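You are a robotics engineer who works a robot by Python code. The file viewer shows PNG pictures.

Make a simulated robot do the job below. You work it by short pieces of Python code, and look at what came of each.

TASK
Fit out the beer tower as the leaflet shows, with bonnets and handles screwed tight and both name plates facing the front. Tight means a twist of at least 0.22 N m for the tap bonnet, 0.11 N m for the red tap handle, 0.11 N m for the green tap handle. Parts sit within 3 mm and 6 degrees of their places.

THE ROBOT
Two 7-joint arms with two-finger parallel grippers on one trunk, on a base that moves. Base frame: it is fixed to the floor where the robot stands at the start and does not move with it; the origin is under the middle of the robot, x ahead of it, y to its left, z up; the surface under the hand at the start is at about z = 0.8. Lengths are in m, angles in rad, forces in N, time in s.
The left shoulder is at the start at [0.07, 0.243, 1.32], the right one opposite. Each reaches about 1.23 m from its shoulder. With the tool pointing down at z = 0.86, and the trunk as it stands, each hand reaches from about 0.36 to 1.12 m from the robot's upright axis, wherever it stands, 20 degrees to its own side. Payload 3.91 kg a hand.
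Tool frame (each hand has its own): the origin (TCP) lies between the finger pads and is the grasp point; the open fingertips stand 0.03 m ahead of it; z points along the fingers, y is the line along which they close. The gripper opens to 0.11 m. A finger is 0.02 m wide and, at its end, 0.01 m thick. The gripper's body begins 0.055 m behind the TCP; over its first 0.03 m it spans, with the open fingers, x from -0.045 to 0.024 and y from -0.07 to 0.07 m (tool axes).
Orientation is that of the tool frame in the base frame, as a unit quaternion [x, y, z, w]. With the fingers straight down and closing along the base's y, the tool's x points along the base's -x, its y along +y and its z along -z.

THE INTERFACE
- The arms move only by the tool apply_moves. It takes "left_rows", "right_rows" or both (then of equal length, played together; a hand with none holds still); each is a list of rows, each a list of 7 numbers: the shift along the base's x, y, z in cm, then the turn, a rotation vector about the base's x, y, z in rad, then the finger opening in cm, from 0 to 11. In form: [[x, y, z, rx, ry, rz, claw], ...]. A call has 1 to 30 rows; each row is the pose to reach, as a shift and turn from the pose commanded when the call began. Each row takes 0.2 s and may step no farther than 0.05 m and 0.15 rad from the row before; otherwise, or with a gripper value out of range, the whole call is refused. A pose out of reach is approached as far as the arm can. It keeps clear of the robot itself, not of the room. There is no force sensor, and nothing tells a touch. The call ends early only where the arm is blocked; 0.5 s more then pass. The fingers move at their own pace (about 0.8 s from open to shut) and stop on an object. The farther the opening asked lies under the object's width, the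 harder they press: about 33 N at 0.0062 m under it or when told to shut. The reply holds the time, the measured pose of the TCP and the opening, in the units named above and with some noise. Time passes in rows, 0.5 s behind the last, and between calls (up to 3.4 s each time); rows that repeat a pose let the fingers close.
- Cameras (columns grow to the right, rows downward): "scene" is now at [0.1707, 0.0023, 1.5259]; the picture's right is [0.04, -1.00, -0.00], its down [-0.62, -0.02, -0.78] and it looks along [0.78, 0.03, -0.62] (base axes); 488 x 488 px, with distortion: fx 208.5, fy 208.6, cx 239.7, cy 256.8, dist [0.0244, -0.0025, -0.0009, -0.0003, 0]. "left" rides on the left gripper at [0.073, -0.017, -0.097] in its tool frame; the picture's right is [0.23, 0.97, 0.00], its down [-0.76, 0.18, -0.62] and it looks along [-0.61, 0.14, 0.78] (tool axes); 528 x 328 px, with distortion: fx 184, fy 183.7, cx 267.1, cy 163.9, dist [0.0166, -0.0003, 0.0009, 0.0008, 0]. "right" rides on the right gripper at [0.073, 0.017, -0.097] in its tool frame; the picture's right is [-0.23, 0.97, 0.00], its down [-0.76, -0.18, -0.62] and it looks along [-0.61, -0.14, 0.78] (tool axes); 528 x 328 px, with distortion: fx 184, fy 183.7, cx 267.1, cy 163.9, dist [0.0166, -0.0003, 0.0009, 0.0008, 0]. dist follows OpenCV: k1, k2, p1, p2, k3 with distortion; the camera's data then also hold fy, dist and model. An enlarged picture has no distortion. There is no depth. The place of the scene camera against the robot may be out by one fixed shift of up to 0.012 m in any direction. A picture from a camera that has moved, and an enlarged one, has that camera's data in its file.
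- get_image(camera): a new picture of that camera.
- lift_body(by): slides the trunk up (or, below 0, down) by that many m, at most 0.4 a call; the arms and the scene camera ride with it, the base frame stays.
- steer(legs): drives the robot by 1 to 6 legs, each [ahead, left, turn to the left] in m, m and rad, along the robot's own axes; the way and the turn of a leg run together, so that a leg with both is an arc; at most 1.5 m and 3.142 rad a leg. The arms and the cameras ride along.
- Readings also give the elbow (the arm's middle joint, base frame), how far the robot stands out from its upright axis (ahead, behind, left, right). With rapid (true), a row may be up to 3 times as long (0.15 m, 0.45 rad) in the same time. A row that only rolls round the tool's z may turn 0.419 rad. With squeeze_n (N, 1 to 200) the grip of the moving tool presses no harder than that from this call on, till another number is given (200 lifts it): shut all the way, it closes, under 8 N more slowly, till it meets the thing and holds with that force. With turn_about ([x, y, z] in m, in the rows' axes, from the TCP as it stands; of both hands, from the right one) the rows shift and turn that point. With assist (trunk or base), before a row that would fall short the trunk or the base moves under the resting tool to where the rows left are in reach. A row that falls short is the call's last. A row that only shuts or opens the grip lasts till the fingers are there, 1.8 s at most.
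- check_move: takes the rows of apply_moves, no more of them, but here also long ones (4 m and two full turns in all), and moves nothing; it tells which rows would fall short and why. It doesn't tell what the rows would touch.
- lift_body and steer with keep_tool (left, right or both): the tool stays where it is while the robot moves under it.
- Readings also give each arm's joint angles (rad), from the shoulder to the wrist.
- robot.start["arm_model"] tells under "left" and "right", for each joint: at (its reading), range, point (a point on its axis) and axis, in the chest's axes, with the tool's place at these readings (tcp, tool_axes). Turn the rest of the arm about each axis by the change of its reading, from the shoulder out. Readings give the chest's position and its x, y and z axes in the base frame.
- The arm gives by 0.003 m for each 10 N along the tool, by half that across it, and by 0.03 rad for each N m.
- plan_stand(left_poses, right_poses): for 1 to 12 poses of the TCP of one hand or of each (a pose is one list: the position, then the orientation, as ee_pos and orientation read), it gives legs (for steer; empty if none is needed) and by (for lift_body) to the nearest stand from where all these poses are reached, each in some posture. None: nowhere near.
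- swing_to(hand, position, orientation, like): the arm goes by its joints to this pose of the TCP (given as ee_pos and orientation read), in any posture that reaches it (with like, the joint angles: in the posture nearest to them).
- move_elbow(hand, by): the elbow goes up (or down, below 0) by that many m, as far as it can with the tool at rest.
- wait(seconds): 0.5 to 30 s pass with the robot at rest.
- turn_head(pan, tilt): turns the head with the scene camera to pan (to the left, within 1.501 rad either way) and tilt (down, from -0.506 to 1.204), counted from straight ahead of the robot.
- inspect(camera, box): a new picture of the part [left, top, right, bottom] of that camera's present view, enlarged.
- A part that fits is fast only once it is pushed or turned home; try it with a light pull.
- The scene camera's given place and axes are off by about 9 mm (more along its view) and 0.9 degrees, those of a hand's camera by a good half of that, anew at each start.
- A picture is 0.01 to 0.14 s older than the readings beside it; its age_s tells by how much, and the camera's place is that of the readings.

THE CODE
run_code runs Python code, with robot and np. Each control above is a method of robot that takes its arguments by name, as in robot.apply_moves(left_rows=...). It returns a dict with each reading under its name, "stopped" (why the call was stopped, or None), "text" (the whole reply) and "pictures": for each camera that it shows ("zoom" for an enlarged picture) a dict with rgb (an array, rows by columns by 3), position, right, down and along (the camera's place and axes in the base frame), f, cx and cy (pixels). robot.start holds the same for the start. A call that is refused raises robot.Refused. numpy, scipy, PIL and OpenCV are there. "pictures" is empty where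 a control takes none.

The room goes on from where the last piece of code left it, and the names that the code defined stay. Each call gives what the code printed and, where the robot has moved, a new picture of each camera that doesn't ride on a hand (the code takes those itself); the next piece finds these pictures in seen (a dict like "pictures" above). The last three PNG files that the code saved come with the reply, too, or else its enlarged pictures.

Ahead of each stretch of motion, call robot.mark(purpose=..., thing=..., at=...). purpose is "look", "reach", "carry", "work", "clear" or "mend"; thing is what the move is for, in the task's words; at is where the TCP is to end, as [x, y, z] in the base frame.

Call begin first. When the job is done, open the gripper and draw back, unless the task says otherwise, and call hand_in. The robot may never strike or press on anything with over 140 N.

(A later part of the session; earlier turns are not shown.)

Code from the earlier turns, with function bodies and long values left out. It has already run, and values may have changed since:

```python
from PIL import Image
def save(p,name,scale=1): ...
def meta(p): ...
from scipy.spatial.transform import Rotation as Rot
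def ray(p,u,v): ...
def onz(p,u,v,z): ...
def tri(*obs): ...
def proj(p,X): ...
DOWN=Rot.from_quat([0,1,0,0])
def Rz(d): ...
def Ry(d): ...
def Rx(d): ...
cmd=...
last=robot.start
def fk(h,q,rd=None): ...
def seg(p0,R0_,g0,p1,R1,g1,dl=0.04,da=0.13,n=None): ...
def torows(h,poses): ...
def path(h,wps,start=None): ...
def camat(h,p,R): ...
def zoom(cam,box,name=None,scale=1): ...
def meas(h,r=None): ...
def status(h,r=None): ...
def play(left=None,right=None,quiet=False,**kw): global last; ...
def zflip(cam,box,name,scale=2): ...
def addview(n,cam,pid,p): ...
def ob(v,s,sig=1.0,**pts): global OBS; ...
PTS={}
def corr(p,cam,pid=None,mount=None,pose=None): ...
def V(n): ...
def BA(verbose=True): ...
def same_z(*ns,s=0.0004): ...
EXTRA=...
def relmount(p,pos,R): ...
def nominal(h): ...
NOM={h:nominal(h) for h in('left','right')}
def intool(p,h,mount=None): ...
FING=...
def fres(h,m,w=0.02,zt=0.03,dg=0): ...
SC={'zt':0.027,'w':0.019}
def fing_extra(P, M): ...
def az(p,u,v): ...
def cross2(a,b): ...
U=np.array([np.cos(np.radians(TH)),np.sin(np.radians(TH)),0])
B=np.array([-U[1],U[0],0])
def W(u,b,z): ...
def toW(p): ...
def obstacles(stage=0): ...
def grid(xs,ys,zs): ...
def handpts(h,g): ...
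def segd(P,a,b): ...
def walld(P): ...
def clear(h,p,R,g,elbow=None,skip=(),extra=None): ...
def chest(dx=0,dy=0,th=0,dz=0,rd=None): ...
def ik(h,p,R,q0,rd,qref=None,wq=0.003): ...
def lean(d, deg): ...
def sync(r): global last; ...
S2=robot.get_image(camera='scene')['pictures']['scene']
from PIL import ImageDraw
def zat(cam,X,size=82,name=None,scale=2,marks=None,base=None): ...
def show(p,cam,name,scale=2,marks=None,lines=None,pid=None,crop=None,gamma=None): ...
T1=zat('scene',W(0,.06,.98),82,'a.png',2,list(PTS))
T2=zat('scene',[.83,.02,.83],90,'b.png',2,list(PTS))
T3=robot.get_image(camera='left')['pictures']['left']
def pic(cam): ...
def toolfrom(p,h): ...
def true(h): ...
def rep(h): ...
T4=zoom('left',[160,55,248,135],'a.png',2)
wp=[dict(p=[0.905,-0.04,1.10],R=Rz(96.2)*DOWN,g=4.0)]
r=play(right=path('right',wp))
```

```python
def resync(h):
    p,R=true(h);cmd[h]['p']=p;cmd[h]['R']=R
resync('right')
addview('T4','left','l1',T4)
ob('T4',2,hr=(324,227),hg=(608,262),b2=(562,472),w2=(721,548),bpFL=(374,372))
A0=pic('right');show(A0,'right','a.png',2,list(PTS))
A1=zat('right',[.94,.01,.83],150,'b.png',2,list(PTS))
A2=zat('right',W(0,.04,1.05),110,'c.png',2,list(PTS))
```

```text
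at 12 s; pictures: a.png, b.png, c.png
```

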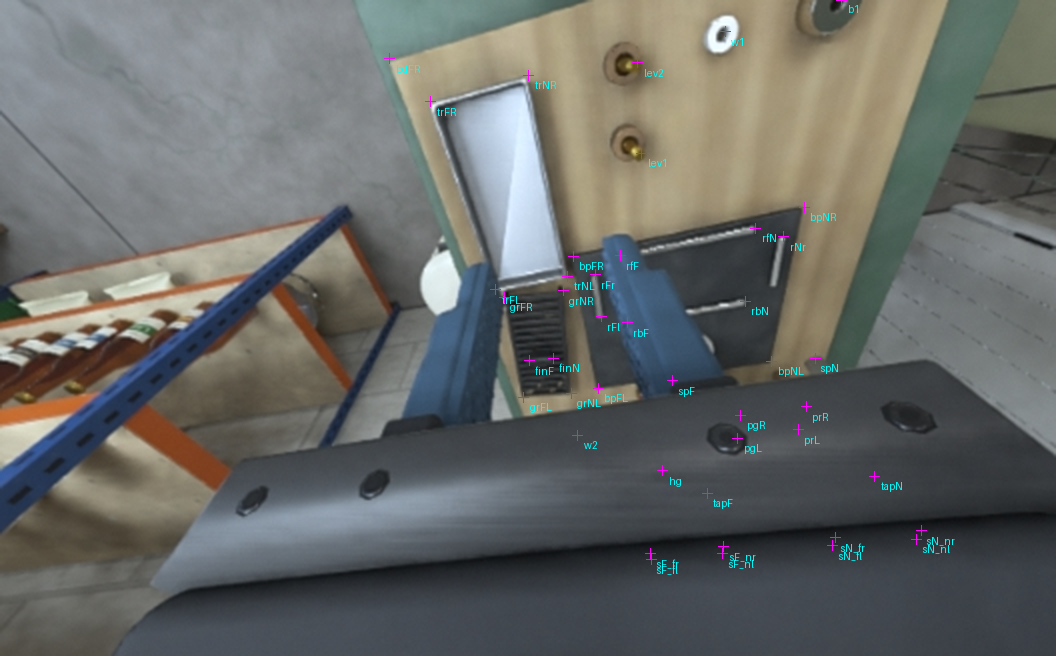

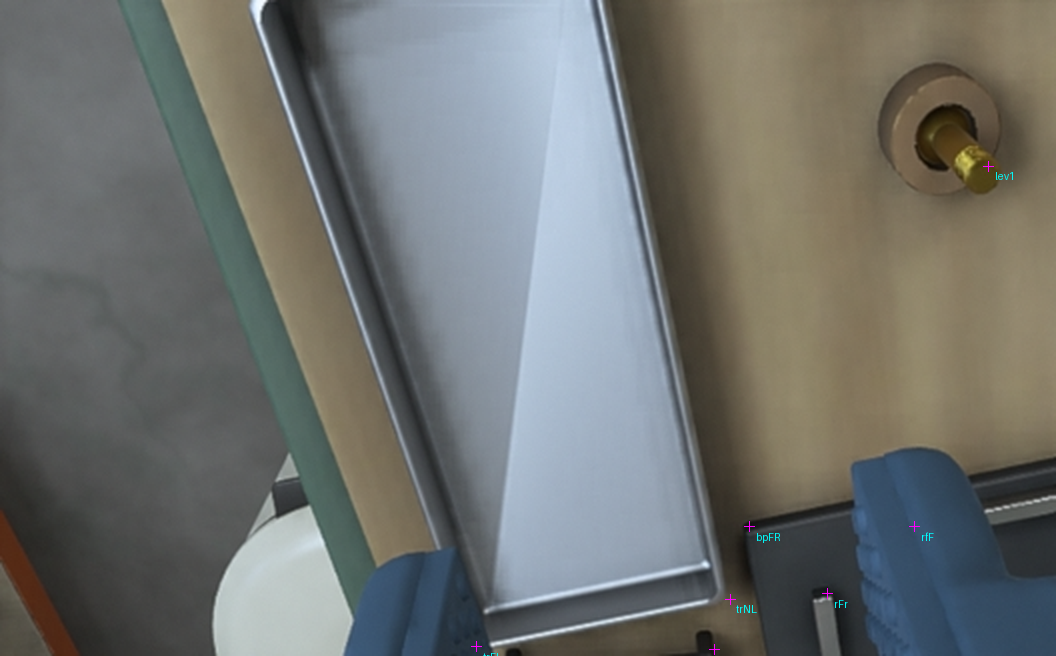

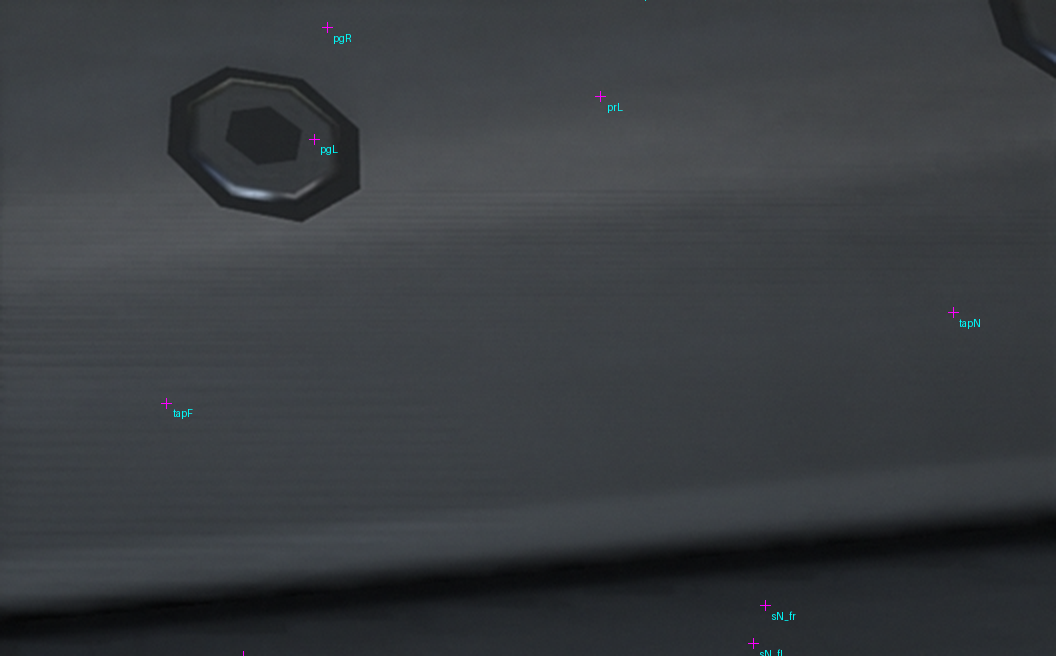

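```python
A3=zoom('right',[295,5,395,90],'a.png',2)
A4=zoom('right',[290,95,410,170],'b.png',2)
A5=zoom('right',[222,110,322,200],'c.png',2)
```

```text
at 12 s; pictures: a.png, b.png, c.png
```

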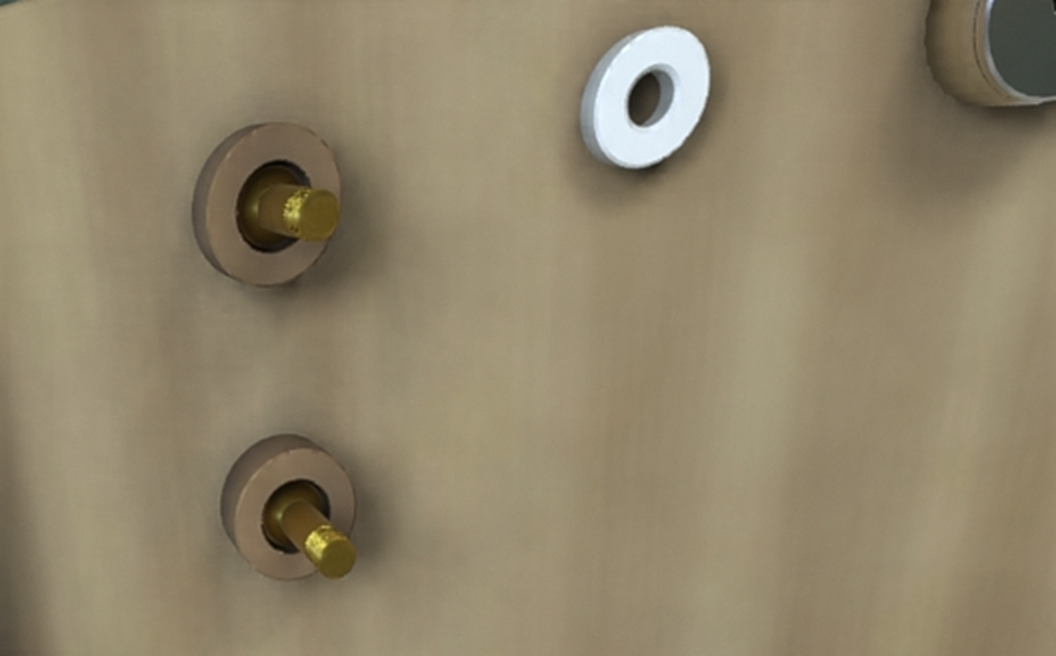

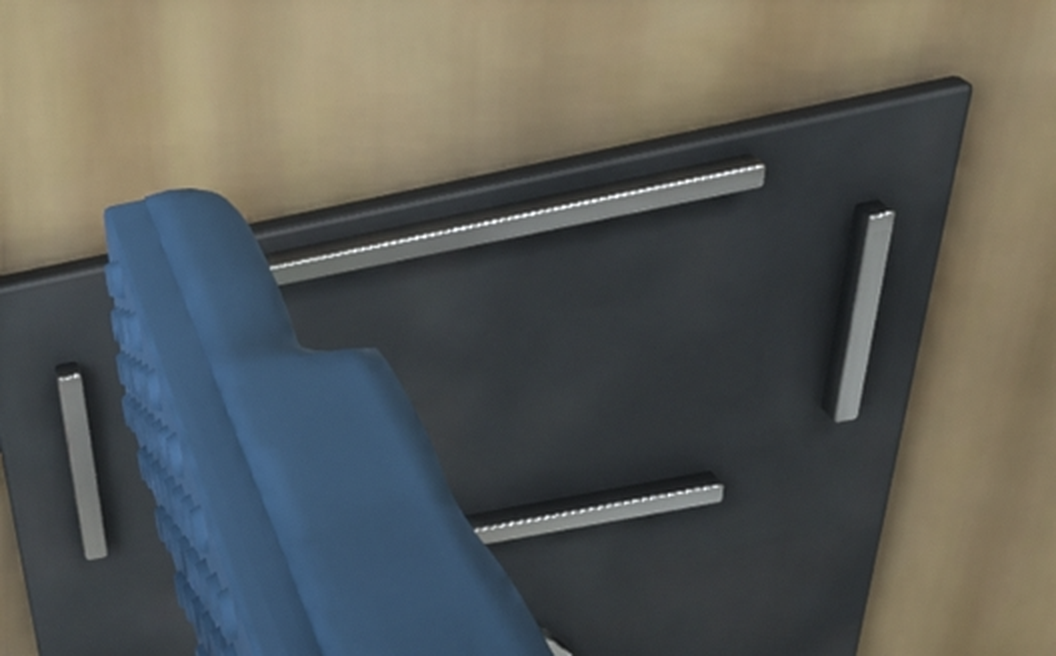

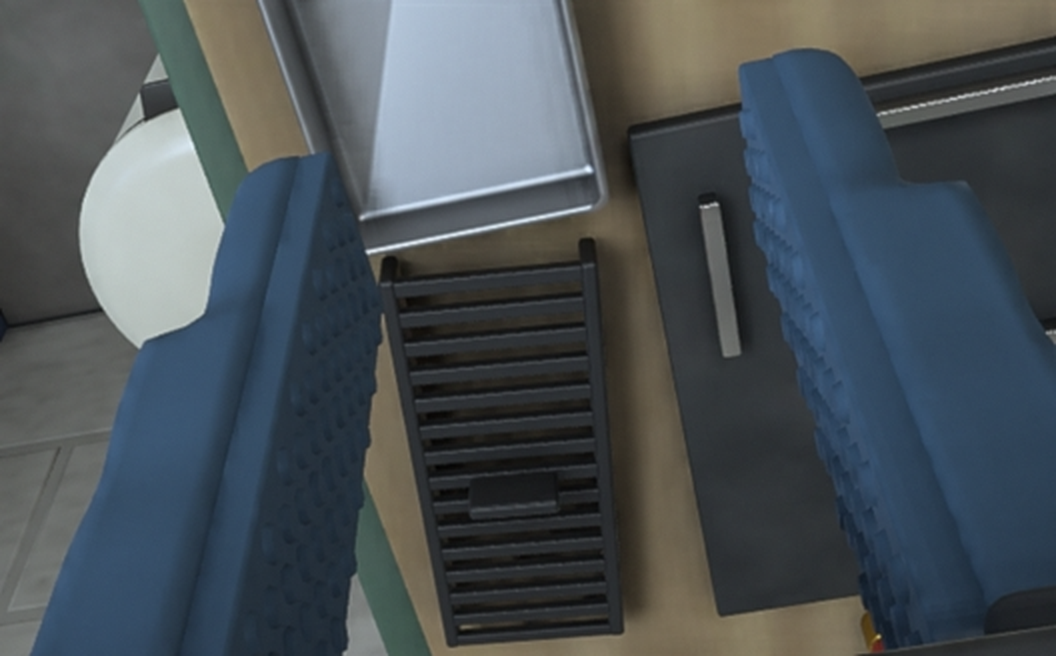

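```python
for n in('A1','A3','A4','A5'): addview(n,'right','r2',globals()[n])
addview('A0','right','r2',A0)
ob('A3',2,1.3,lev2=(320,214),lev1=(338,558),w1=(652,97))
ob('A4',2,1.3,rfN=(764,175),rbN=(723,492),rNr=(881,212),rNl=(846,420),rFr=(69,375),rFl=(97,557),bpNR=(970,86))
ob('A5',2,1.3,bpFR=(631,134),bpFL=(719,614),rFr=(709,205),rFl=(732,355))
ob('A5',2,2.5,grNR=(596,259),grFR=(380,279),grNL=(624,633),grFL=(447,646),finN=(559,508),finF=(469,514),trNL=(609,206))
ob('A0',2,0.7,trNR=(526,79),trFR=(431,103))
BA()
def rect(a,b,c,d):
    P=np.array([PTS[k] for k in(a,b,c,d)]);l=(P[0]-P[1]+P[3]-P[2])/2;s=(P[0]+P[1]-P[2]-P[3])/2
    print('centre',P.mean(0),'L',np.linalg.norm(l),'W',np.linalg.norm(s),'yawL',np.degrees(np.arctan2(l[1],l[0])),'yawS',np.degrees(np.arctan2(s[1],s[0])));return P.mean(0)
TR=rect('trFL','trFR','trNR','trNL');GR=rect('grFL','grFR','grNR','grNL');rect('rbF','rbN','rfN','rfF');rect('rFl','rNl','rNr','rFr')
print(proj(intool(A5,'right'),[[SC['w']/2,-.02,SC['zt']],[SC['w']/2,.02,SC['zt']]])*2+.5,SC)
```

```text
rms 0.45940469495008635 bad [('ZR2', 'grNR', [2.3, 2.5])]
scene [ 1.7 -2.5 11.9] [-0.18 -0.17 -0.13] sd [1.6 2.1 1.7] [0.1  0.11 0.09]
left [-1.7  0.6  7.4] [-0.31  0.14  0.04] sd [0.4 1.3 1.6] [0.12 0.15 0.08]
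right [-5.6  3.9  5.5] [ 0.59 -0.07 -0.08] sd [0.2 1.2 1.6] [0.07 0.07 0.06]
l0 [-0.3  0.2 -0.1] [0.01 0.03 0.  ]
l1 [ 0.2 -0.   0.1] [ 0.01 -0.04  0.  ]
r0 [ 0.3  0.3 -0. ] [-0.   -0.02 -0.01]
r1 [ 0.   0.1 -0.1] [-0.02 -0.01 -0.03]
r2 [-0.3 -0.6  0.1] [-0.04  0.02  0.05]
s0 [ 0.3 -0.   0. ] [0.01 0.   0.01]
s1 [-0.2  0.  -0.1] [-0.   -0.01 -0.01]
s2 [-0. -0.  0.] [-0.01  0.    0.  ]
b1 [ 0.6773 -0.104   0.8345] [0.6 0.6 2.1]
b2 [0.8701 0.3586 0.8367] [2.7 1.3 4.8]
bdFR [ 1.0248 -0.1123  0.8106] [3.7 1.1 4.5]
bpFL [0.8578 0.2992 0.8219] [0.8 0.9 2.2]
bpFR [0.8814 0.083  0.8213] [0.6 0.6 2.1]
bpNL [0.6217 0.2733 0.8218] [0.8 0.8 2.2]
bpNR [0.6453 0.0572 0.8218] [0.7 0.8 2.1]
finF [0.9474 0.2074 0.8501] [0.8 1.4 2.5]
finN [0.9166 0.2089 0.8482] [0.9 1.8 2.7]
grFL [0.9678 0.2961 0.8294] [1.6 1.5 2.8]
grFR [0.9659 0.1213 0.8304] [0.8 1.4 2.5]
grNL [0.8975 0.2961 0.8303] [1.  1.4 2.4]
grNR [0.896  0.1202 0.8321] [0.9 1.3 2.5]
hg [0.7806 0.383  0.9078] [0.8 0.7 2.2]
hr [0.7879 0.3179 0.9053] [1.1 1.1 2.9]
lev1 [ 0.8252 -0.0284  0.8779] [0.5 0.5 2. ]
lev2 [ 0.8315 -0.0879  0.878 ] [0.5 0.5 2. ]
pgL [0.6725 0.3616 0.8788] [1.4 1.1 3. ]
pgR [0.6783 0.3129 0.8773] [1.3 1.1 2.9]
prL [0.5944 0.3534 0.8771] [1.  1.  2.6]
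prR [0.5991 0.3046 0.8774] [0.9 1.  2.5]
rFl [0.8525 0.1636 0.8305] [0.6 0.7 2.1]
rFr [0.8587 0.1048 0.8303] [0.6 0.6 2.1]
rNl [0.6561 0.1424 0.8308] [0.7 0.8 2.2]
rNr [0.6627 0.0834 0.8304] [0.7 0.7 2.1]
rbF [0.821  0.1772 0.8306] [0.7 0.7 2.1]
rbN [0.6834 0.1622 0.8304] [0.7 0.7 2.1]
rfF [0.8312 0.0847 0.8303] [0.6 0.6 2.1]
rfN [0.6935 0.0701 0.8305] [0.6 0.6 2.1]
sF_fl [0.8446 0.2596 1.0631] [0.8 0.8 2.1]
sF_fr [0.8456 0.2467 1.0631] [0.8 0.8 2.1]
sF_nl [0.7858 0.2531 1.0631] [0.7 0.8 2.1]
sF_nr [0.7869 0.2404 1.0629] [0.7 0.8 2.1]
sN_fl [0.7019 0.2444 1.0633] [0.7 0.7 2.1]
sN_fr [0.7038 0.2313 1.0629] [0.6 0.7 2.1]
sN_nl [0.643  0.2376 1.0635] [0.6 0.7 2.1]
sN_nr [0.6453 0.2244 1.0626] [0.6 0.7 2.1]
spF [0.8129 0.1324 0.9754] [1.5 1.5 2.9]
spN [0.7028 0.1195 0.9752] [1.2 1.7 3. ]
tapF [0.8079 0.1688 1.055 ] [0.6 0.7 2.1]
tapN [0.6991 0.1571 1.055 ] [0.7 0.7 2.1]
trFL [0.9726 0.1074 0.8363] [1.  1.3 2.6]
trFR [ 0.993  -0.0803  0.8354] [0.9 0.9 2.5]
trNL [0.89   0.0992 0.8366] [1.  1.1 2.6]
trNR [ 0.9098 -0.0882  0.837 ] [0.9 0.8 2.6]
w1 [ 0.752  -0.0962  0.8217] [0.6 0.6 2.1]
w2 [0.8925 0.4067 0.822 ] [1.1 0.9 2.1]
centre [0.9413 0.0095 0.8363] L 0.18866473123996286 W 0.08334969892410166 yawL 96.10801839199772 yawS 5.51469002650726
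centre [0.9318 0.2084 0.8305] L 0.17538835141611928 W 0.07019330031715913 yawL 89.44404175614552 yawS 0.4153081322555093
centre [0.7573 0.1235 0.8305] L 0.1384737113498247 W 0.09280582342809808 yawL 6.130144080794919 yawS 96.2665214313828
centre [0.7575 0.1235 0.8305] L 0.1974173341057809 W 0.059260315701853444 yawL 6.200779156096534 yawS 96.20862794949957
[[335.1722 149.7596]
 [732.7251  65.391 ]] {'zt': np.float64(0.026294077729964713), 'w': np.float64(0.01917673019431038)}
at 12 s; pictures: none, as the robot has not moved
```

```python
FING['right']+= [(A5,-1,(328,152),None,0.0399),(A5,1,(739,65),None,0.0399)]
def fres(h,m,w=0.02,zt=0.03,dg=0):
    r=[]
    for p,s,a,b,g in FING[h]:
        q=intool(p,h,m)
        for k,c in((1,a),(-1,b)):
            if c is not None: r.append(proj(q,[k*w/2,s*(g+dg)/2,zt])[0]-((np.array(c)+.5)/2-.5))
    return np.concatenate(r)
def fing_extra(P,M):
    x=np.array([0.028,0.019,0.001])
    def rs(x): return np.concatenate([fres(h,M[h],x[1],x[0],x[2])/1.5 for h in FING]+[[(x[0]-0.029)/0.003]])
    r0=rs(x);J=np.stack([(rs(x+np.eye(3)[i]*.0005)-r0)/.0005 for i in range(3)],1)
    d=np.linalg.lstsq(J,-r0,rcond=None)[0];SC['zt'],SC['w'],SC['dg']=x+d
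    return r0+J@d
EXTRA[-1]=fing_extra
BA(verbose=['tapF','tapN','w1','lev1']);print(SC)
TR=rect('trFL','trFR','trNR','trNL');TC=(rect('rbF','rbN','rfN','rfF')+rect('rFl','rNl','rNr','rFr'))/2;ZRAIL=TC[2];TC[2]=0
pg=TR-0.040*U;pg[2]=TR[2]-0.012+SC['zt']
robot.mark(purpose='reach',thing='drip tray',at=pg.tolist())
r=play(right=path('right',[dict(p=pg+[0,0,.09],R=Rz(96.15)*DOWN,g=3.0),dict(p=pg+[0,0,.035],dl=.028)]));rep('right')
B1=zat('right',pg-[0,0,.02],170,'a.png',2,list(PTS))
```

```text
rms 0.46396908398589976 bad [('ZR2', 'grNR', [2.3, 2.5])]
scene [ 1.6 -1.8 11.1] [-0.16 -0.17 -0.17] sd [1.6 2.  1.7] [0.1  0.11 0.09]
left [-1.9 -0.4  6.7] [-0.35  0.19  0.02] sd [0.4 1.3 1.6] [0.13 0.15 0.08]
right [-5.7  2.8  4.7] [ 0.52 -0.04 -0.1 ] sd [0.2 1.2 1.6] [0.08 0.07 0.06]
l0 [-0.3  0.2 -0.1] [0.01 0.04 0.01]
l1 [ 0.3 -0.   0.1] [ 0.01 -0.05  0.01]
r0 [0.5 0.1 0.1] [-0.03 -0.02 -0.02]
r1 [-0.1 -0.1 -0. ] [-0.02 -0.01  0.  ]
r2 [-0.4 -0.2 -0. ] [-0.02  0.03  0.05]
s0 [ 0.3 -0.1  0. ] [0.02 0.01 0.  ]
s1 [-0.2  0.  -0.1] [-0.   -0.   -0.01]
s2 [-0.  0.  0.] [-0.01  0.    0.01]
lev1 [ 0.825  -0.0286  0.8775] [0.5 0.5 2. ]
tapF [0.8073 0.1689 1.0548] [0.6 0.6 2. ]
tapN [0.6984 0.1571 1.0548] [0.8 0.7 2. ]
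w1 [ 0.7517 -0.0966  0.8213] [0.6 0.5 2. ]
{'zt': np.float64(0.02831221880822593), 'w': np.float64(0.01948984119113228), 'dg': np.float64(0.0019109896617739539)}
centre [0.9412 0.0093 0.836 ] L 0.18886216932106709 W 0.08341986084008851 yawL 96.17147053870451 yawS 5.5319777273409905
centre [0.7568 0.1234 0.8302] L 0.1386181579290229 W 0.09287969279309216 yawL 6.151625494770861 yawS 96.32265767103922
centre [0.757  0.1234 0.8302] L 0.19765798498558027 W 0.05931190632569542 yawL 6.230458518275735 yawS 96.26351797967791
t=14.1 right p=[0.8992 0.0049 0.8878] err_mm=[-2.2117 -0.1257  0.4867] rerr_deg=[-0.09  0.24  0.17] gap=0.0301 q=[1.662, 0.325, -2.147, 1.6, -1.496, 1.019, 2.691] stopped=None
right true [0.8999 0.0054 0.8882] true-cmd [-1.5  0.4  0.9] [0.   0.22 0.16] read-true [-0.7 -0.5 -0.4] elbow [0.7118, -0.3854, 1.3454] [(44, 'tip', 'lev1'), (44, 'finger', 'lev1'), (61, 'body', 'lev1')]
at 14 s; pictures: scene, a.png
```

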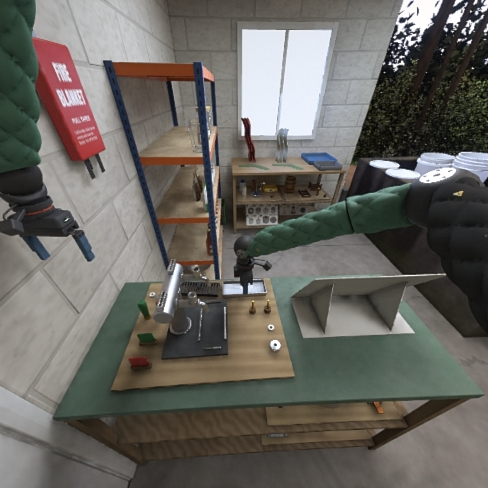

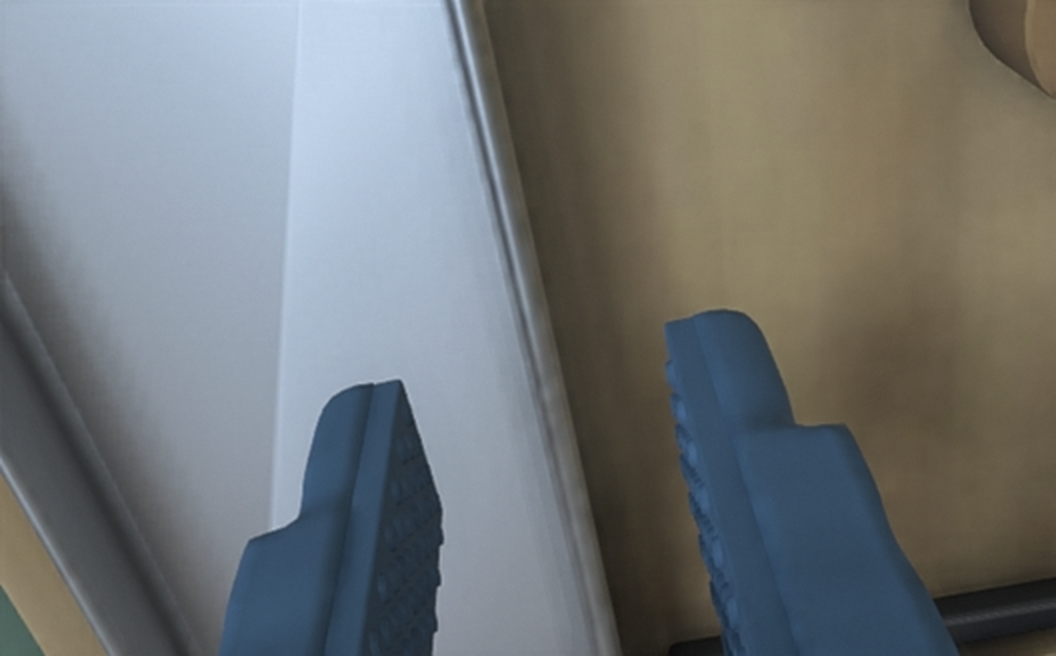

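```python
def trayrim(c,yaw,L=.189,Wd=.0835):
    R=Rz(yaw);return np.array([c+R.apply([a*L/2,b*Wd/2,0]) for a,b in[(1,1),(1,-1),(-1,-1),(-1,1),(1,1)]])
def dense(P,n=20): return np.concatenate([np.linspace(a,b,n) for a,b in zip(P[:-1],P[1:])])
show(pic('right'),'right','a.png',2,lines=[dense(trayrim(TR,96.15))])
resync('right')
r=play(right=path('right',[dict(p=pg,R=Rz(96.15)*DOWN,dl=.018),dict(g=0,n=1)]));rep('right')
B2=zat('right',pg-[0,0,.02],170)
show(B2,'right','b.png',2,lines=[dense(trayrim(TR,96.15))])
B3=zat('scene',TR,82);show(B3,'scene','c.png',2,lines=[dense(trayrim(TR,96.15))])
```

```text
t=15.6 right p=[0.9004 0.0065 0.8498] err_mm=[-1.0117  1.4743 -2.5133] rerr_deg=[ 0.09 -0.08 -0.31] gap=0.0027 q=[1.614, 0.307, -2.161, 1.564, -1.531, 0.99, 2.704] stopped=None
right true [0.8992 0.0076 0.8503] true-cmd [-2.2  2.6 -2. ] [ 0.03 -0.13 -0.15] read-true [ 1.2 -1.1 -0.5] elbow [0.7128, -0.3772, 1.319] [(25, 'body', 'lev1'), (42, 'forearm', 'leaf'), (52, 'finger', 'lev1')]
at 16 s; pictures: scene, a.png, b.png, c.png
```

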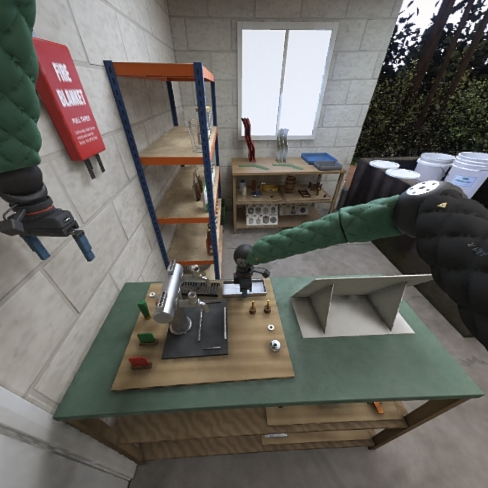

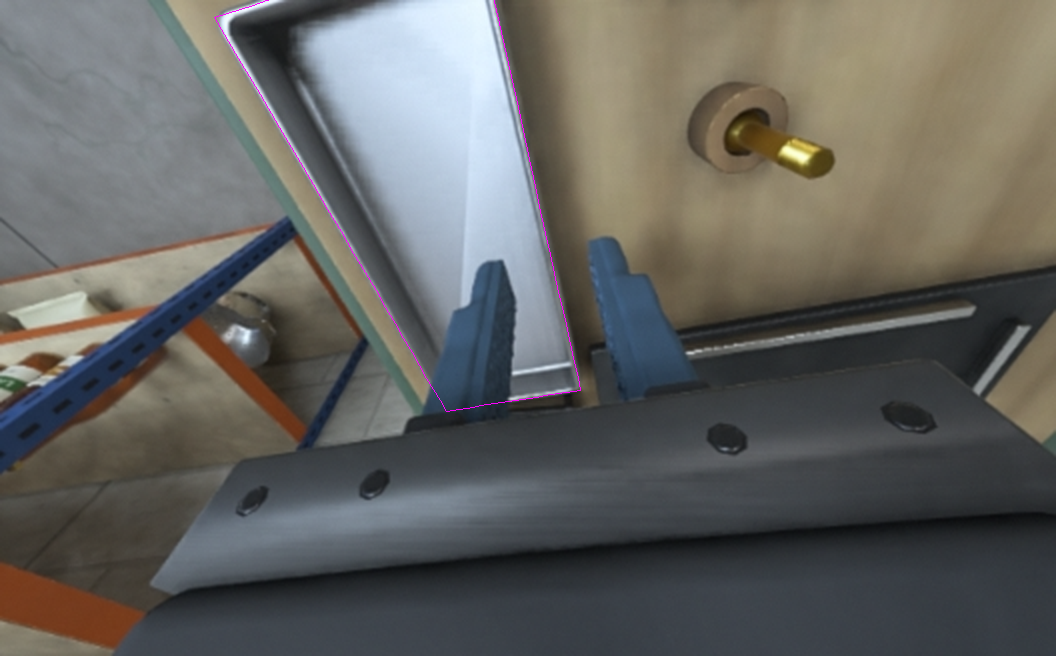

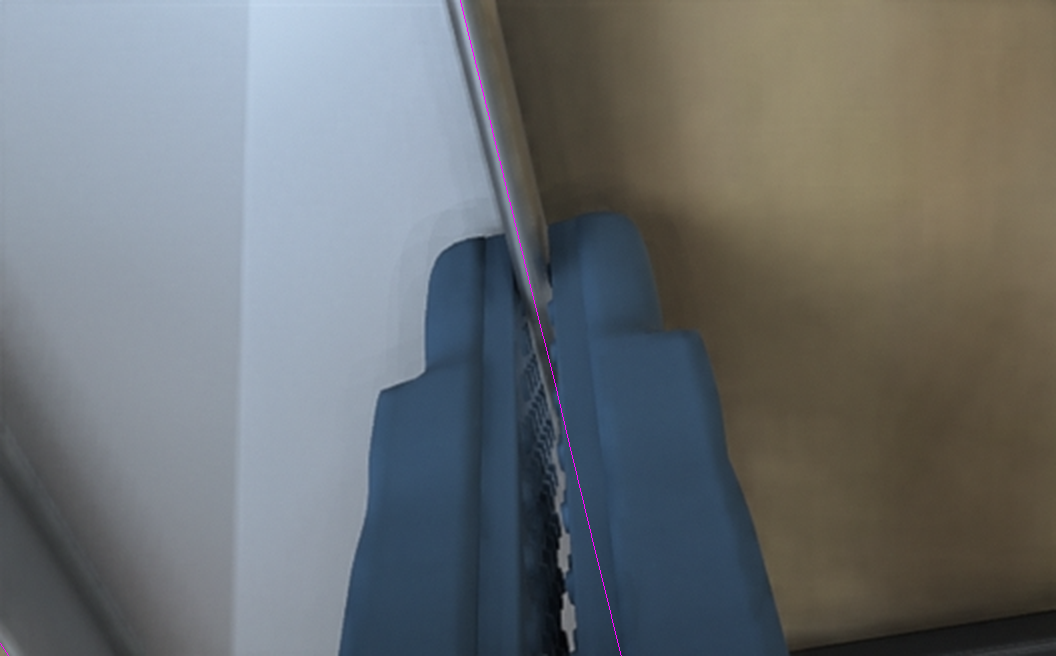

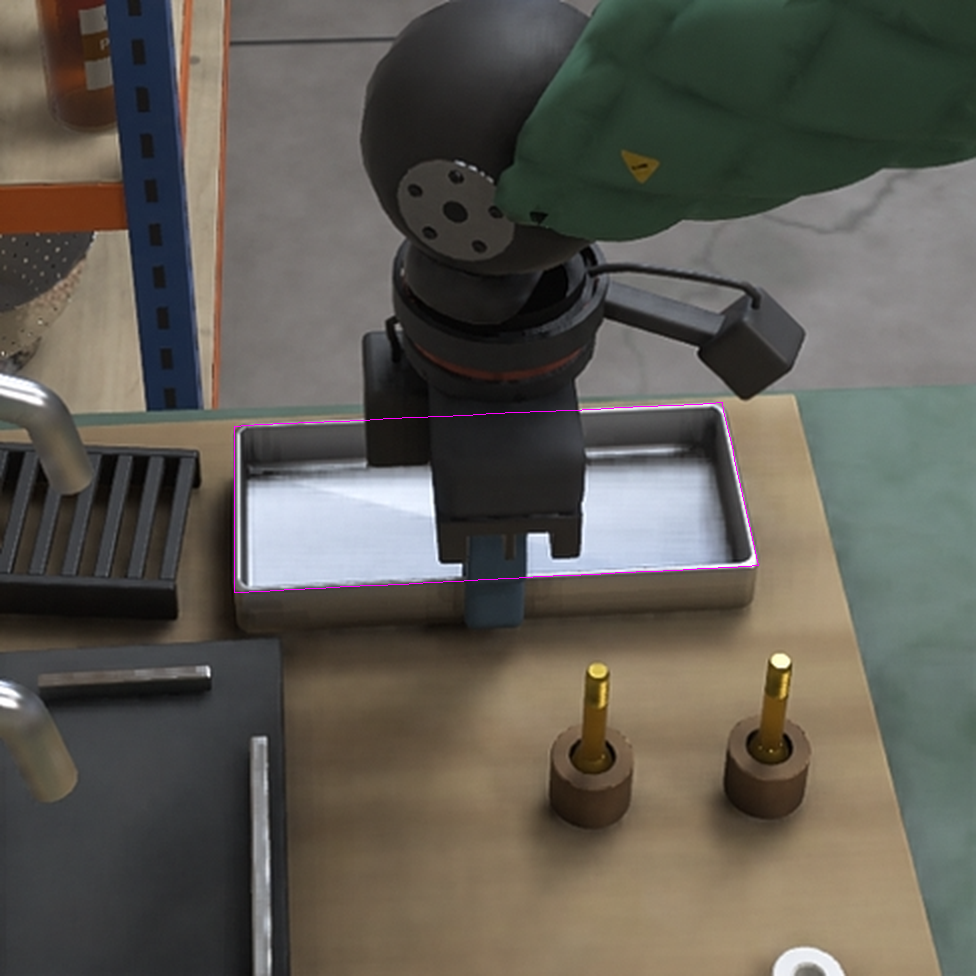

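```python
def smooth(h,poses,k=1):
    # round the corners a little; the end stays
    c=cmd[h];P=np.array([c['p']]+[p[0] for p in poses]);Q=P.copy()
    for _ in range(k): Q[1:-1]=0.25*Q[:-2]+0.5*Q[1:-1]+0.25*Q[2:]
    return [(Q[i+1],p[1],p[2]) for i,p in enumerate(poses)]
def checkpath(h,poses,skip=(),extra=None,arm=True):
    q=np.array(last[h+'_joint angles']);rd=chest();worst=[];
    for i,(p,R,g) in enumerate(poses):
        el=None
        if arm: q,e,el=ik(h,p,R,q,rd)
        for c in clear(h,p,R,g,el,skip,extra): worst.append((*c,i))
    worst.sort();seen_=set();out=[]
    for w in worst:
        if w[1:3] not in seen_: seen_.add(w[1:3]);out.append(w)
    print('rows',len(poses),'clear',out[:6],'q_end',q.round(2),'elbow',None if el is None else el.round(2))
resync('right');p0=cmd['right']['p'].copy();R0_=cmd['right']['R']
trc=TR-0.0018*U
TRt=R0_.inv().apply(trc-p0);print(TRt)
heldtray=[(R0_.inv().apply(np.r_[dense(trayrim(trc,96.15),6),dense(trayrim(trc-[0,0,.0226],96.15),6)]-p0),0,'held')]
Rp=Rz(186.2)*DOWN
pp=W(0,0,TR[2]+0.008)-Rp.apply(TRt);print(pp,toW(pp))
wp=[dict(p=p0+[0,0,.04],dl=.025),dict(p=p0+[-.005,0,.078],R=Rz(105)*DOWN),dict(p=pp-0.04*B+[0,0,.062],R=Rp),dict(p=pp-0.012*B+[0,0,.026],dl=.025),dict(p=pp+[0,0,.016],dl=.012)]
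ps=smooth('right',path('right',wp));checkpath('right',ps,extra=heldtray)
```

```text
[ 0.0027 -0.0401  0.0144]
[0.7585 0.0833 0.8584] [-0.0027 -0.0401  0.8584]
rows 19 clear [(14, 'box', 'sp2N', 18), (18, 'flange', 'sp2N', 18), (21, 'body', 'sp2N', 17), (21, 'flange', 'sp1N', 18), (24, 'body', 'sp1N', 15), (24, 'body', 'sp2F', 13)] q_end [ 1.65  0.24 -2.15  1.84 -1.65  1.01  1.49] elbow [ 0.73 -0.34  1.33]
at 16 s; pictures: none, as the robot has not moved
```

```python
def boxl(x,y,z):
    c=grid(x,y,z);E=[(0,1),(2,3),(4,5),(6,7),(0,2),(1,3),(4,6),(5,7),(0,4),(1,5),(2,6),(3,7)]
    return [c[list(e)] for e in E]
Ls=boxl([-.024,.024],[-.06,.06],[-.055,-.1])+boxl([-.045,-.024],[-.02,.02],[-.075,-.11])
t=np.linspace(0,2*np.pi,40);Ls+=[np.stack([.041*np.cos(t),.041*np.sin(t),0*t-.125],1),np.stack([.057*np.cos(t),0*t,.057*np.sin(t)-.19],1),np.stack([.029*np.cos(t)+.082,0*t+.019,.029*np.sin(t)-.107],1)]
show(B3,'scene','a.png',2,lines=[R0_.apply(L)+p0 for L in Ls],gamma=.7)
```

```text
at 16 s; pictures: a.png
```

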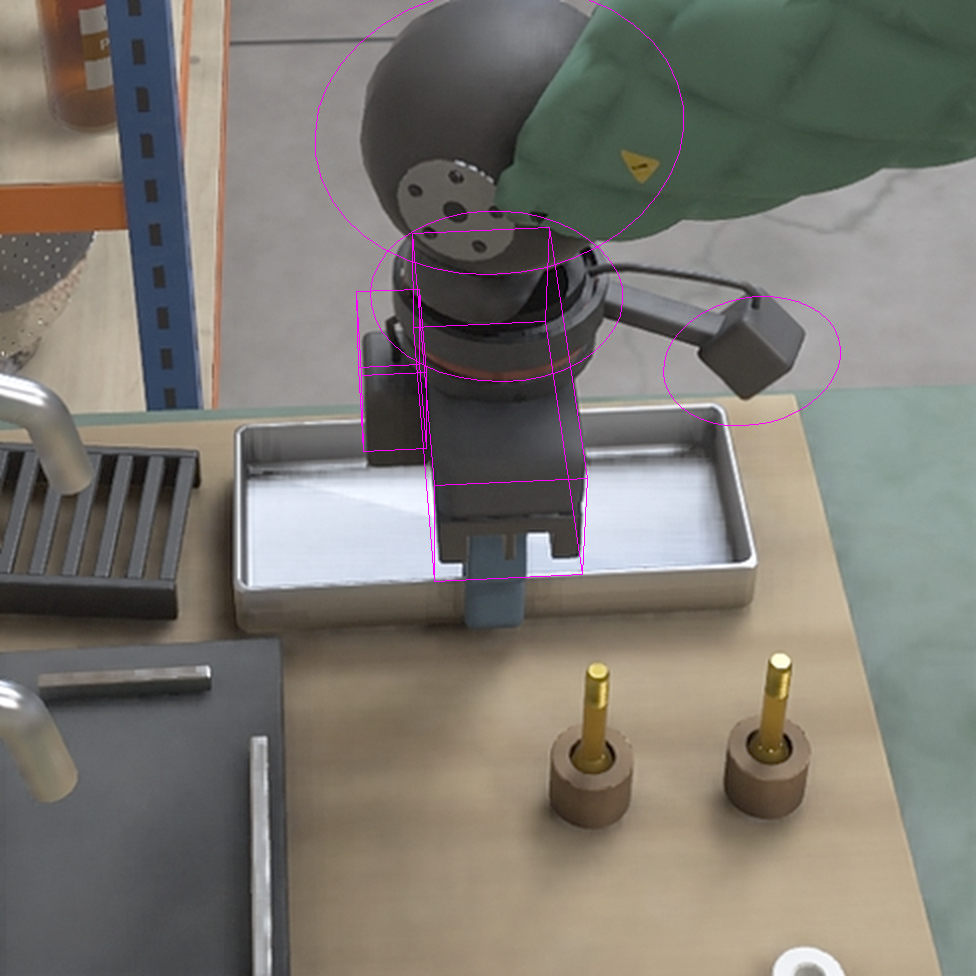

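```python
def handpts(h,g):
    s=1 if h=='right' else -1;g=g/200
    return [(grid([-.024,0,.024],np.linspace(-.06,.06,13),[-.055,-.078,-.1]),0,'body'),
       (grid([-.045],[-.02,0,.02],[-.065,-.08,-.1]),0,'box'),
       (grid([-.01,.01],[-g,-g-.01,g,g+.01],[.028,.015,0]),0,'tip'),(grid([-.011,.011],[-g,-g-.016,g,g+.016],[-.01,-.03,-.055]),0,'finger'),
       (grid([0],[0],[-.11,-.125,-.14]),.036,'flange'),(grid([0],[0],[-.19]),.048,'ball'),
       (np.array([[.08,.0185*s,-.106]]),.022,'cam'),(np.array([[.072,.017*s,-.125]]),.008,'cable')]
robot.mark(purpose='carry',thing='drip tray',at=pp.tolist())
r=play(right=ps);p,R=rep('right')
ctr=p+R.apply(TRt);print(toW(ctr))
C1=zat('scene',W(0,0,.84),100);show(C1,'scene','a.png',2,lines=[dense(trayrim(ctr,6.2))],marks=['rfF','rfN','rNr','rNl'])
C2=pic('right');show(C2,'right','b.png',2,lines=[dense(trayrim(ctr,6.2))],marks=['rfF','rfN','rNr','rNl'])
```

```text
t=19.8 right p=[0.7608 0.0817 0.8775] err_mm=[ 2.2539 -1.5764  3.1417] rerr_deg=[-0.01  0.11  0.1 ] gap=0.0001 q=[1.637, 0.246, -2.142, 1.829, -1.665, 1.018, 1.484] stopped=None
right true [0.7594 0.0811 0.8772] true-cmd [ 0.9 -2.2  2.8] [ 0.14  0.03 -0.04] read-true [1.4 0.6 0.3] elbow [0.7177, -0.3481, 1.3415] [(16, 'box', 'sp2N'), (22, 'body', 'sp2N'), (25, 'flange', 'sp2N')]
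[ 0.0007 -0.0022  0.8629]
at 20 s; pictures: scene, a.png, b.png
```

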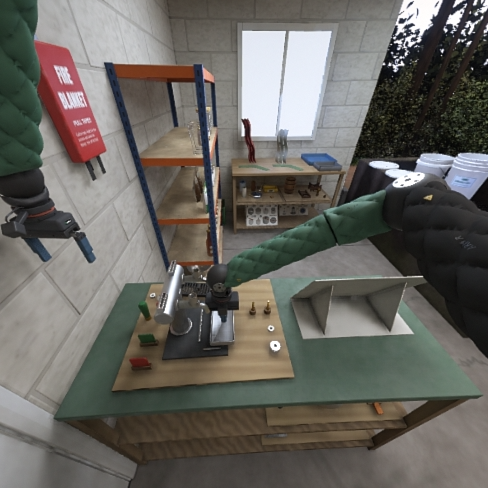

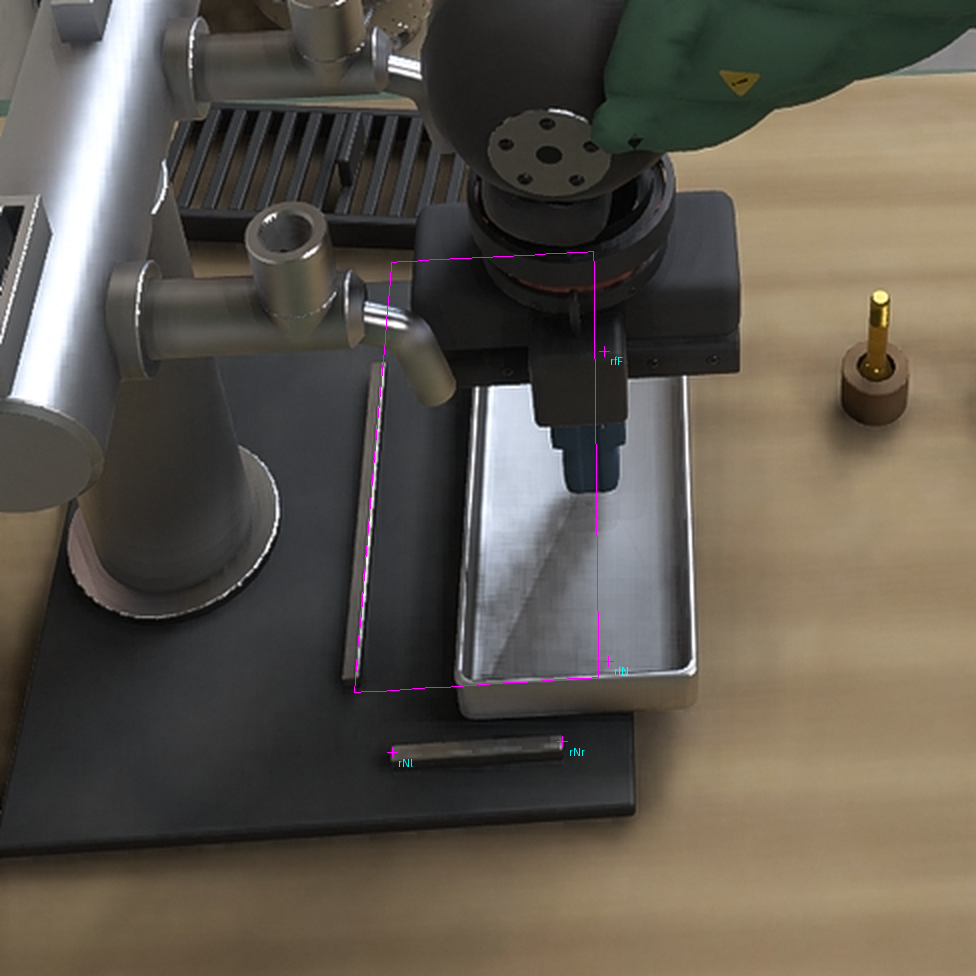

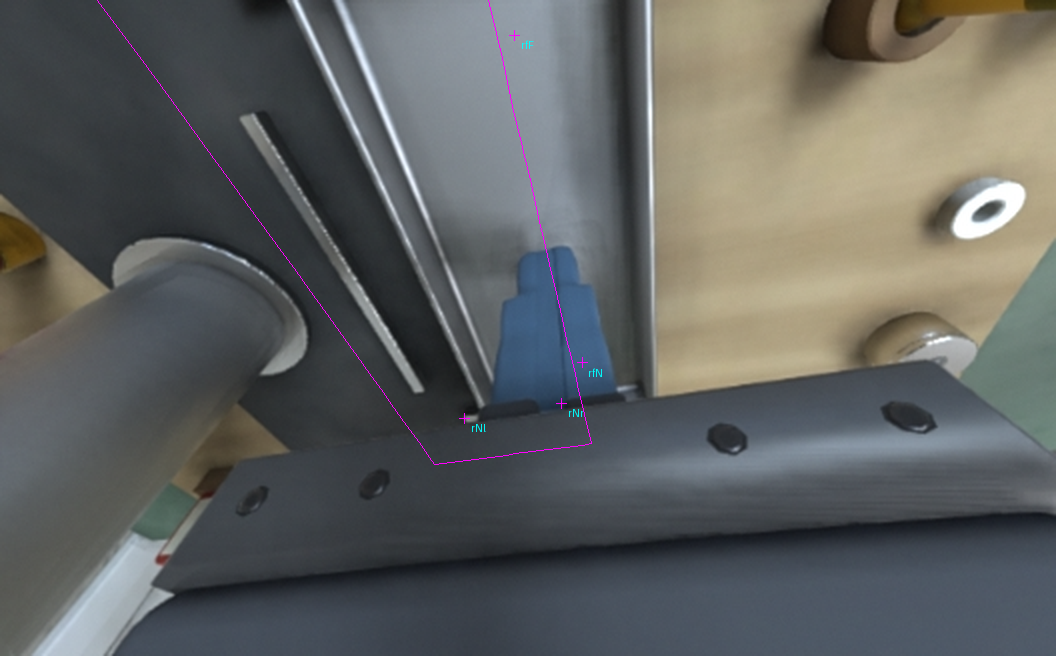

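```python
C3=zat('scene',W(-.05,-.03,.84),82);show(C3,'scene','a.png',2,gamma=.7)
C4=zoom('right',[110,0,350,215]);show(C4,'right','b.png',2.5,gamma=.7)
C5=zoom('left',[0,0,160,130]);show(C5,'left','c.png',2,gamma=.7)
print(true('right'))
```

```text
(array([0.7594, 0.0811, 0.8772]), Rotation.from_matrix(array([[ 0.9942,  0.1073, -0.0005],
                            [ 0.1073, -0.9942,  0.0024],
                            [-0.0003, -0.0024, -1.    ]])))
at 20 s; pictures: a.png, b.png, c.png
```

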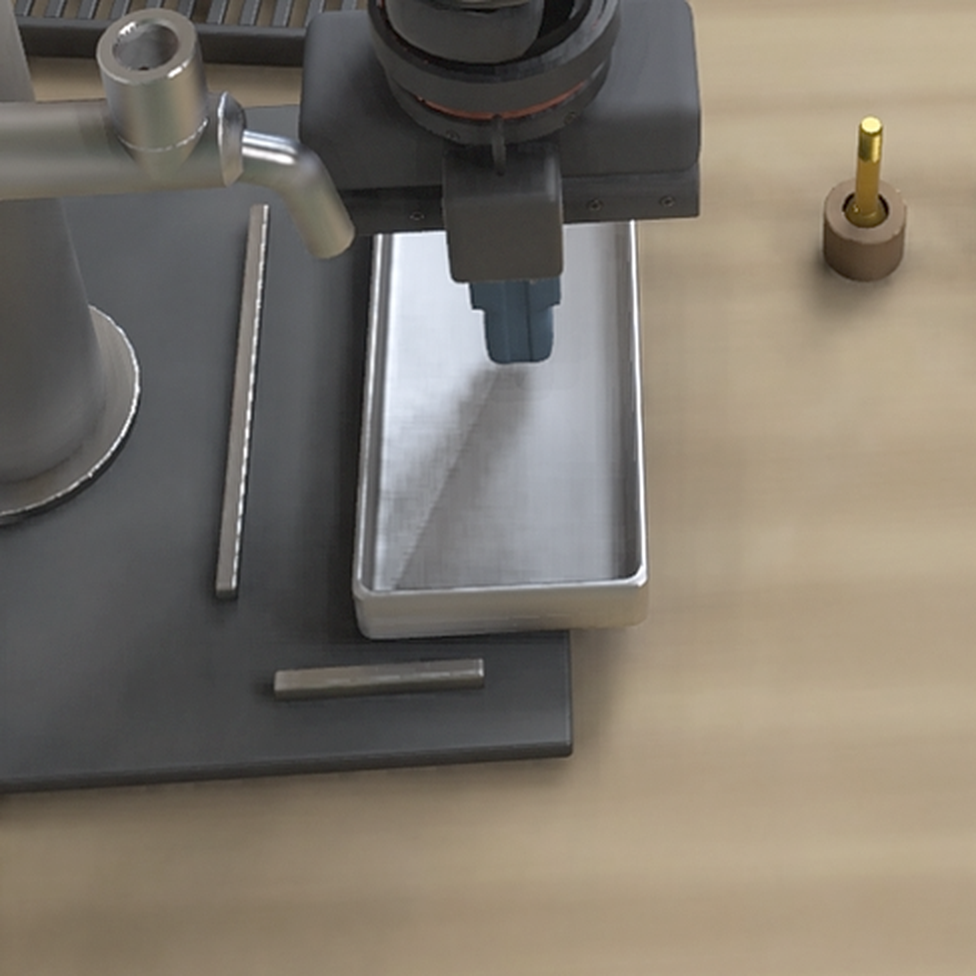

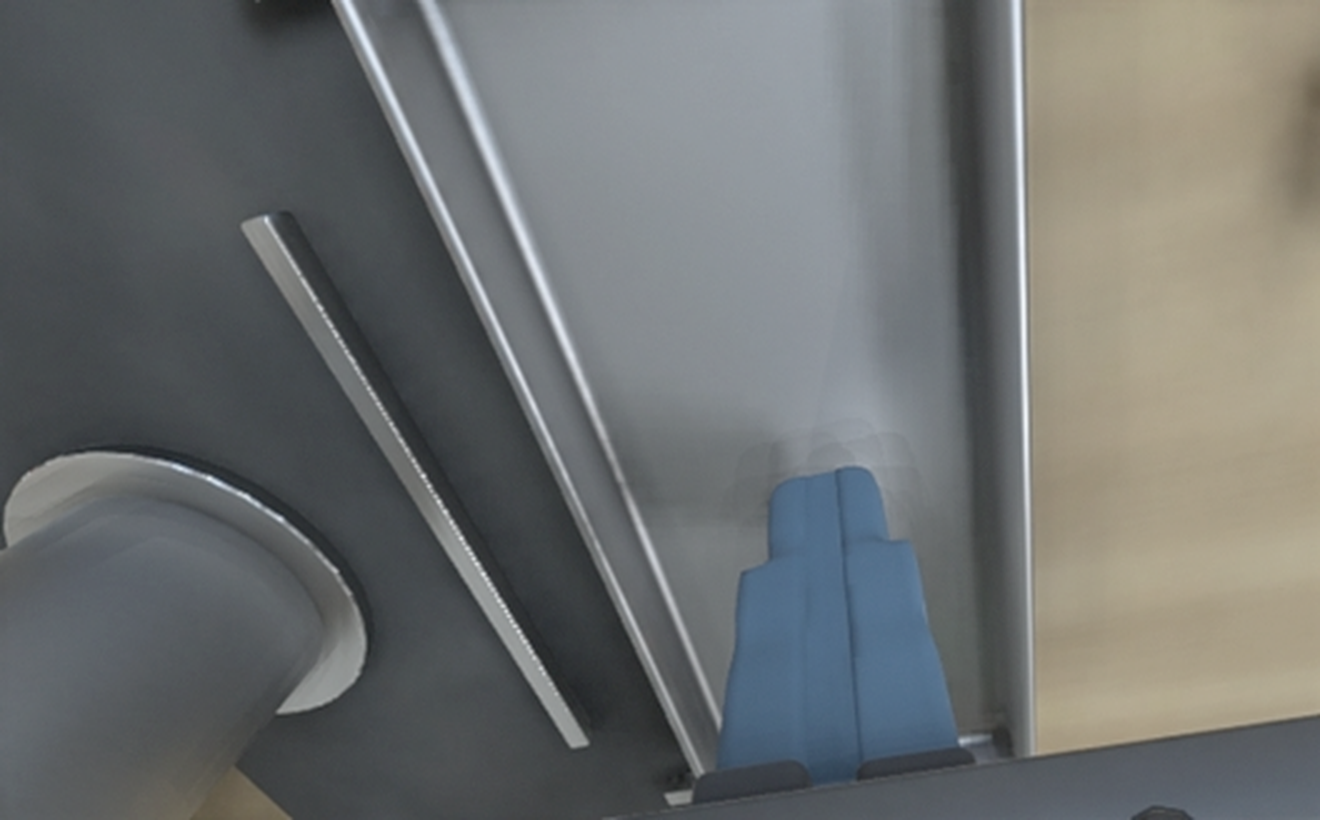

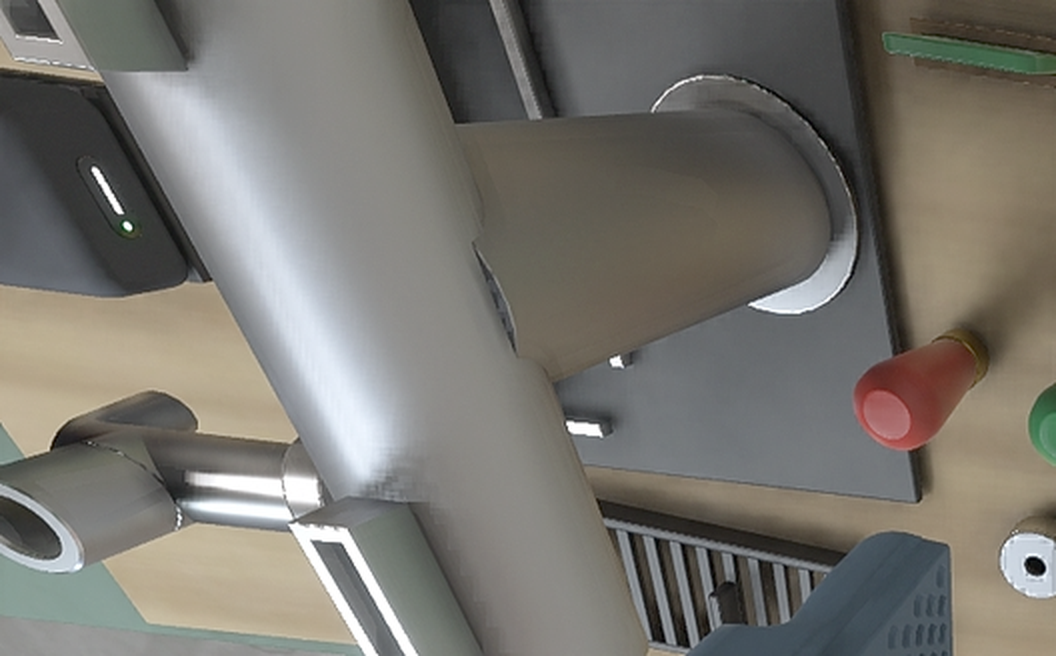

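```python
def oz(p,cam,x,y,s,z): return onz(corr(p,cam),(x+.5)/s-.5,(y+.5)/s-.5,z)
for x,y in[(351,597),(650,583),(373,237),(638,222)]: print(toW(oz(C3,'scene',x,y,2,.8528)))
for x,y in[(332,0),(693,775),(1026,0),(1035,755)]: print(toW(oz(C4,'right',x,y,2.5,.8528)))
```

```text
[-0.0874  0.007   0.8528]
[-0.0889 -0.0786  0.8528]
[0.0369 0.0054 0.8528]
[ 0.0371 -0.0808  0.8528]
[0.0877 0.0039 0.8528]
[-0.0654  0.007   0.8528]
[ 0.0677 -0.0818  0.8528]
[-0.0771 -0.0789  0.8528]
at 20 s; pictures: none, as the robot has not moved
```

```python
resync('right');p0=cmd['right']['p'].copy()
pg=W(0.007,-0.0377-0.0412,0.8655);Rg=Rz(185.1)*DOWN
robot.mark(purpose='mend',thing='drip tray',at=pg.tolist())
wp=[dict(p=p0+[0,0,.014]-.008*B,g=.5,dl=.02),dict(p=pg+[0,0,.028],R=Rg,g=2.6,dl=.015),dict(p=pg+[0,0,.012],n=1),dict(p=pg,dl=.007)]
ps=path('right',wp);checkpath('right',ps)
r=play(right=ps);p,R=rep('right')
ctr=W(0.007,-0.0377,.8528)
show(pic('right'),'right','a.png',2,lines=[dense(trayrim(ctr,5.07,.19,.085))])
```

```text
rows 7 clear [(22, 'body', 'sp2F', 2), (22, 'body', 'sp2N', 0), (24, 'box', 'sp2N', 0), (28, 'body', 'sp1F', 1), (44, 'body', 'lev1', 6)] q_end [ 1.63  0.3  -2.16  1.84 -1.68  1.    1.46] elbow [ 0.73 -0.37  1.33]
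t=21.6 right p=[0.773  0.0451 0.8659] err_mm=[ 0.625  -0.6414  0.4   ] rerr_deg=[0.1  0.35 0.06] gap=0.0262 q=[1.644, 0.295, -2.171, 1.834, -1.665, 0.993, 1.457] stopped=None
right true [0.7718 0.0475 0.8645] true-cmd [-0.6  1.8 -1. ] [-0.    0.18 -0.08] read-true [ 1.2 -2.4  1.4] elbow [0.7153, -0.3722, 1.3379] [(24, 'body', 'sp2F'), (37, 'body', 'sp2N'), (44, 'body', 'lev1')]
at 22 s; pictures: scene, a.png
```

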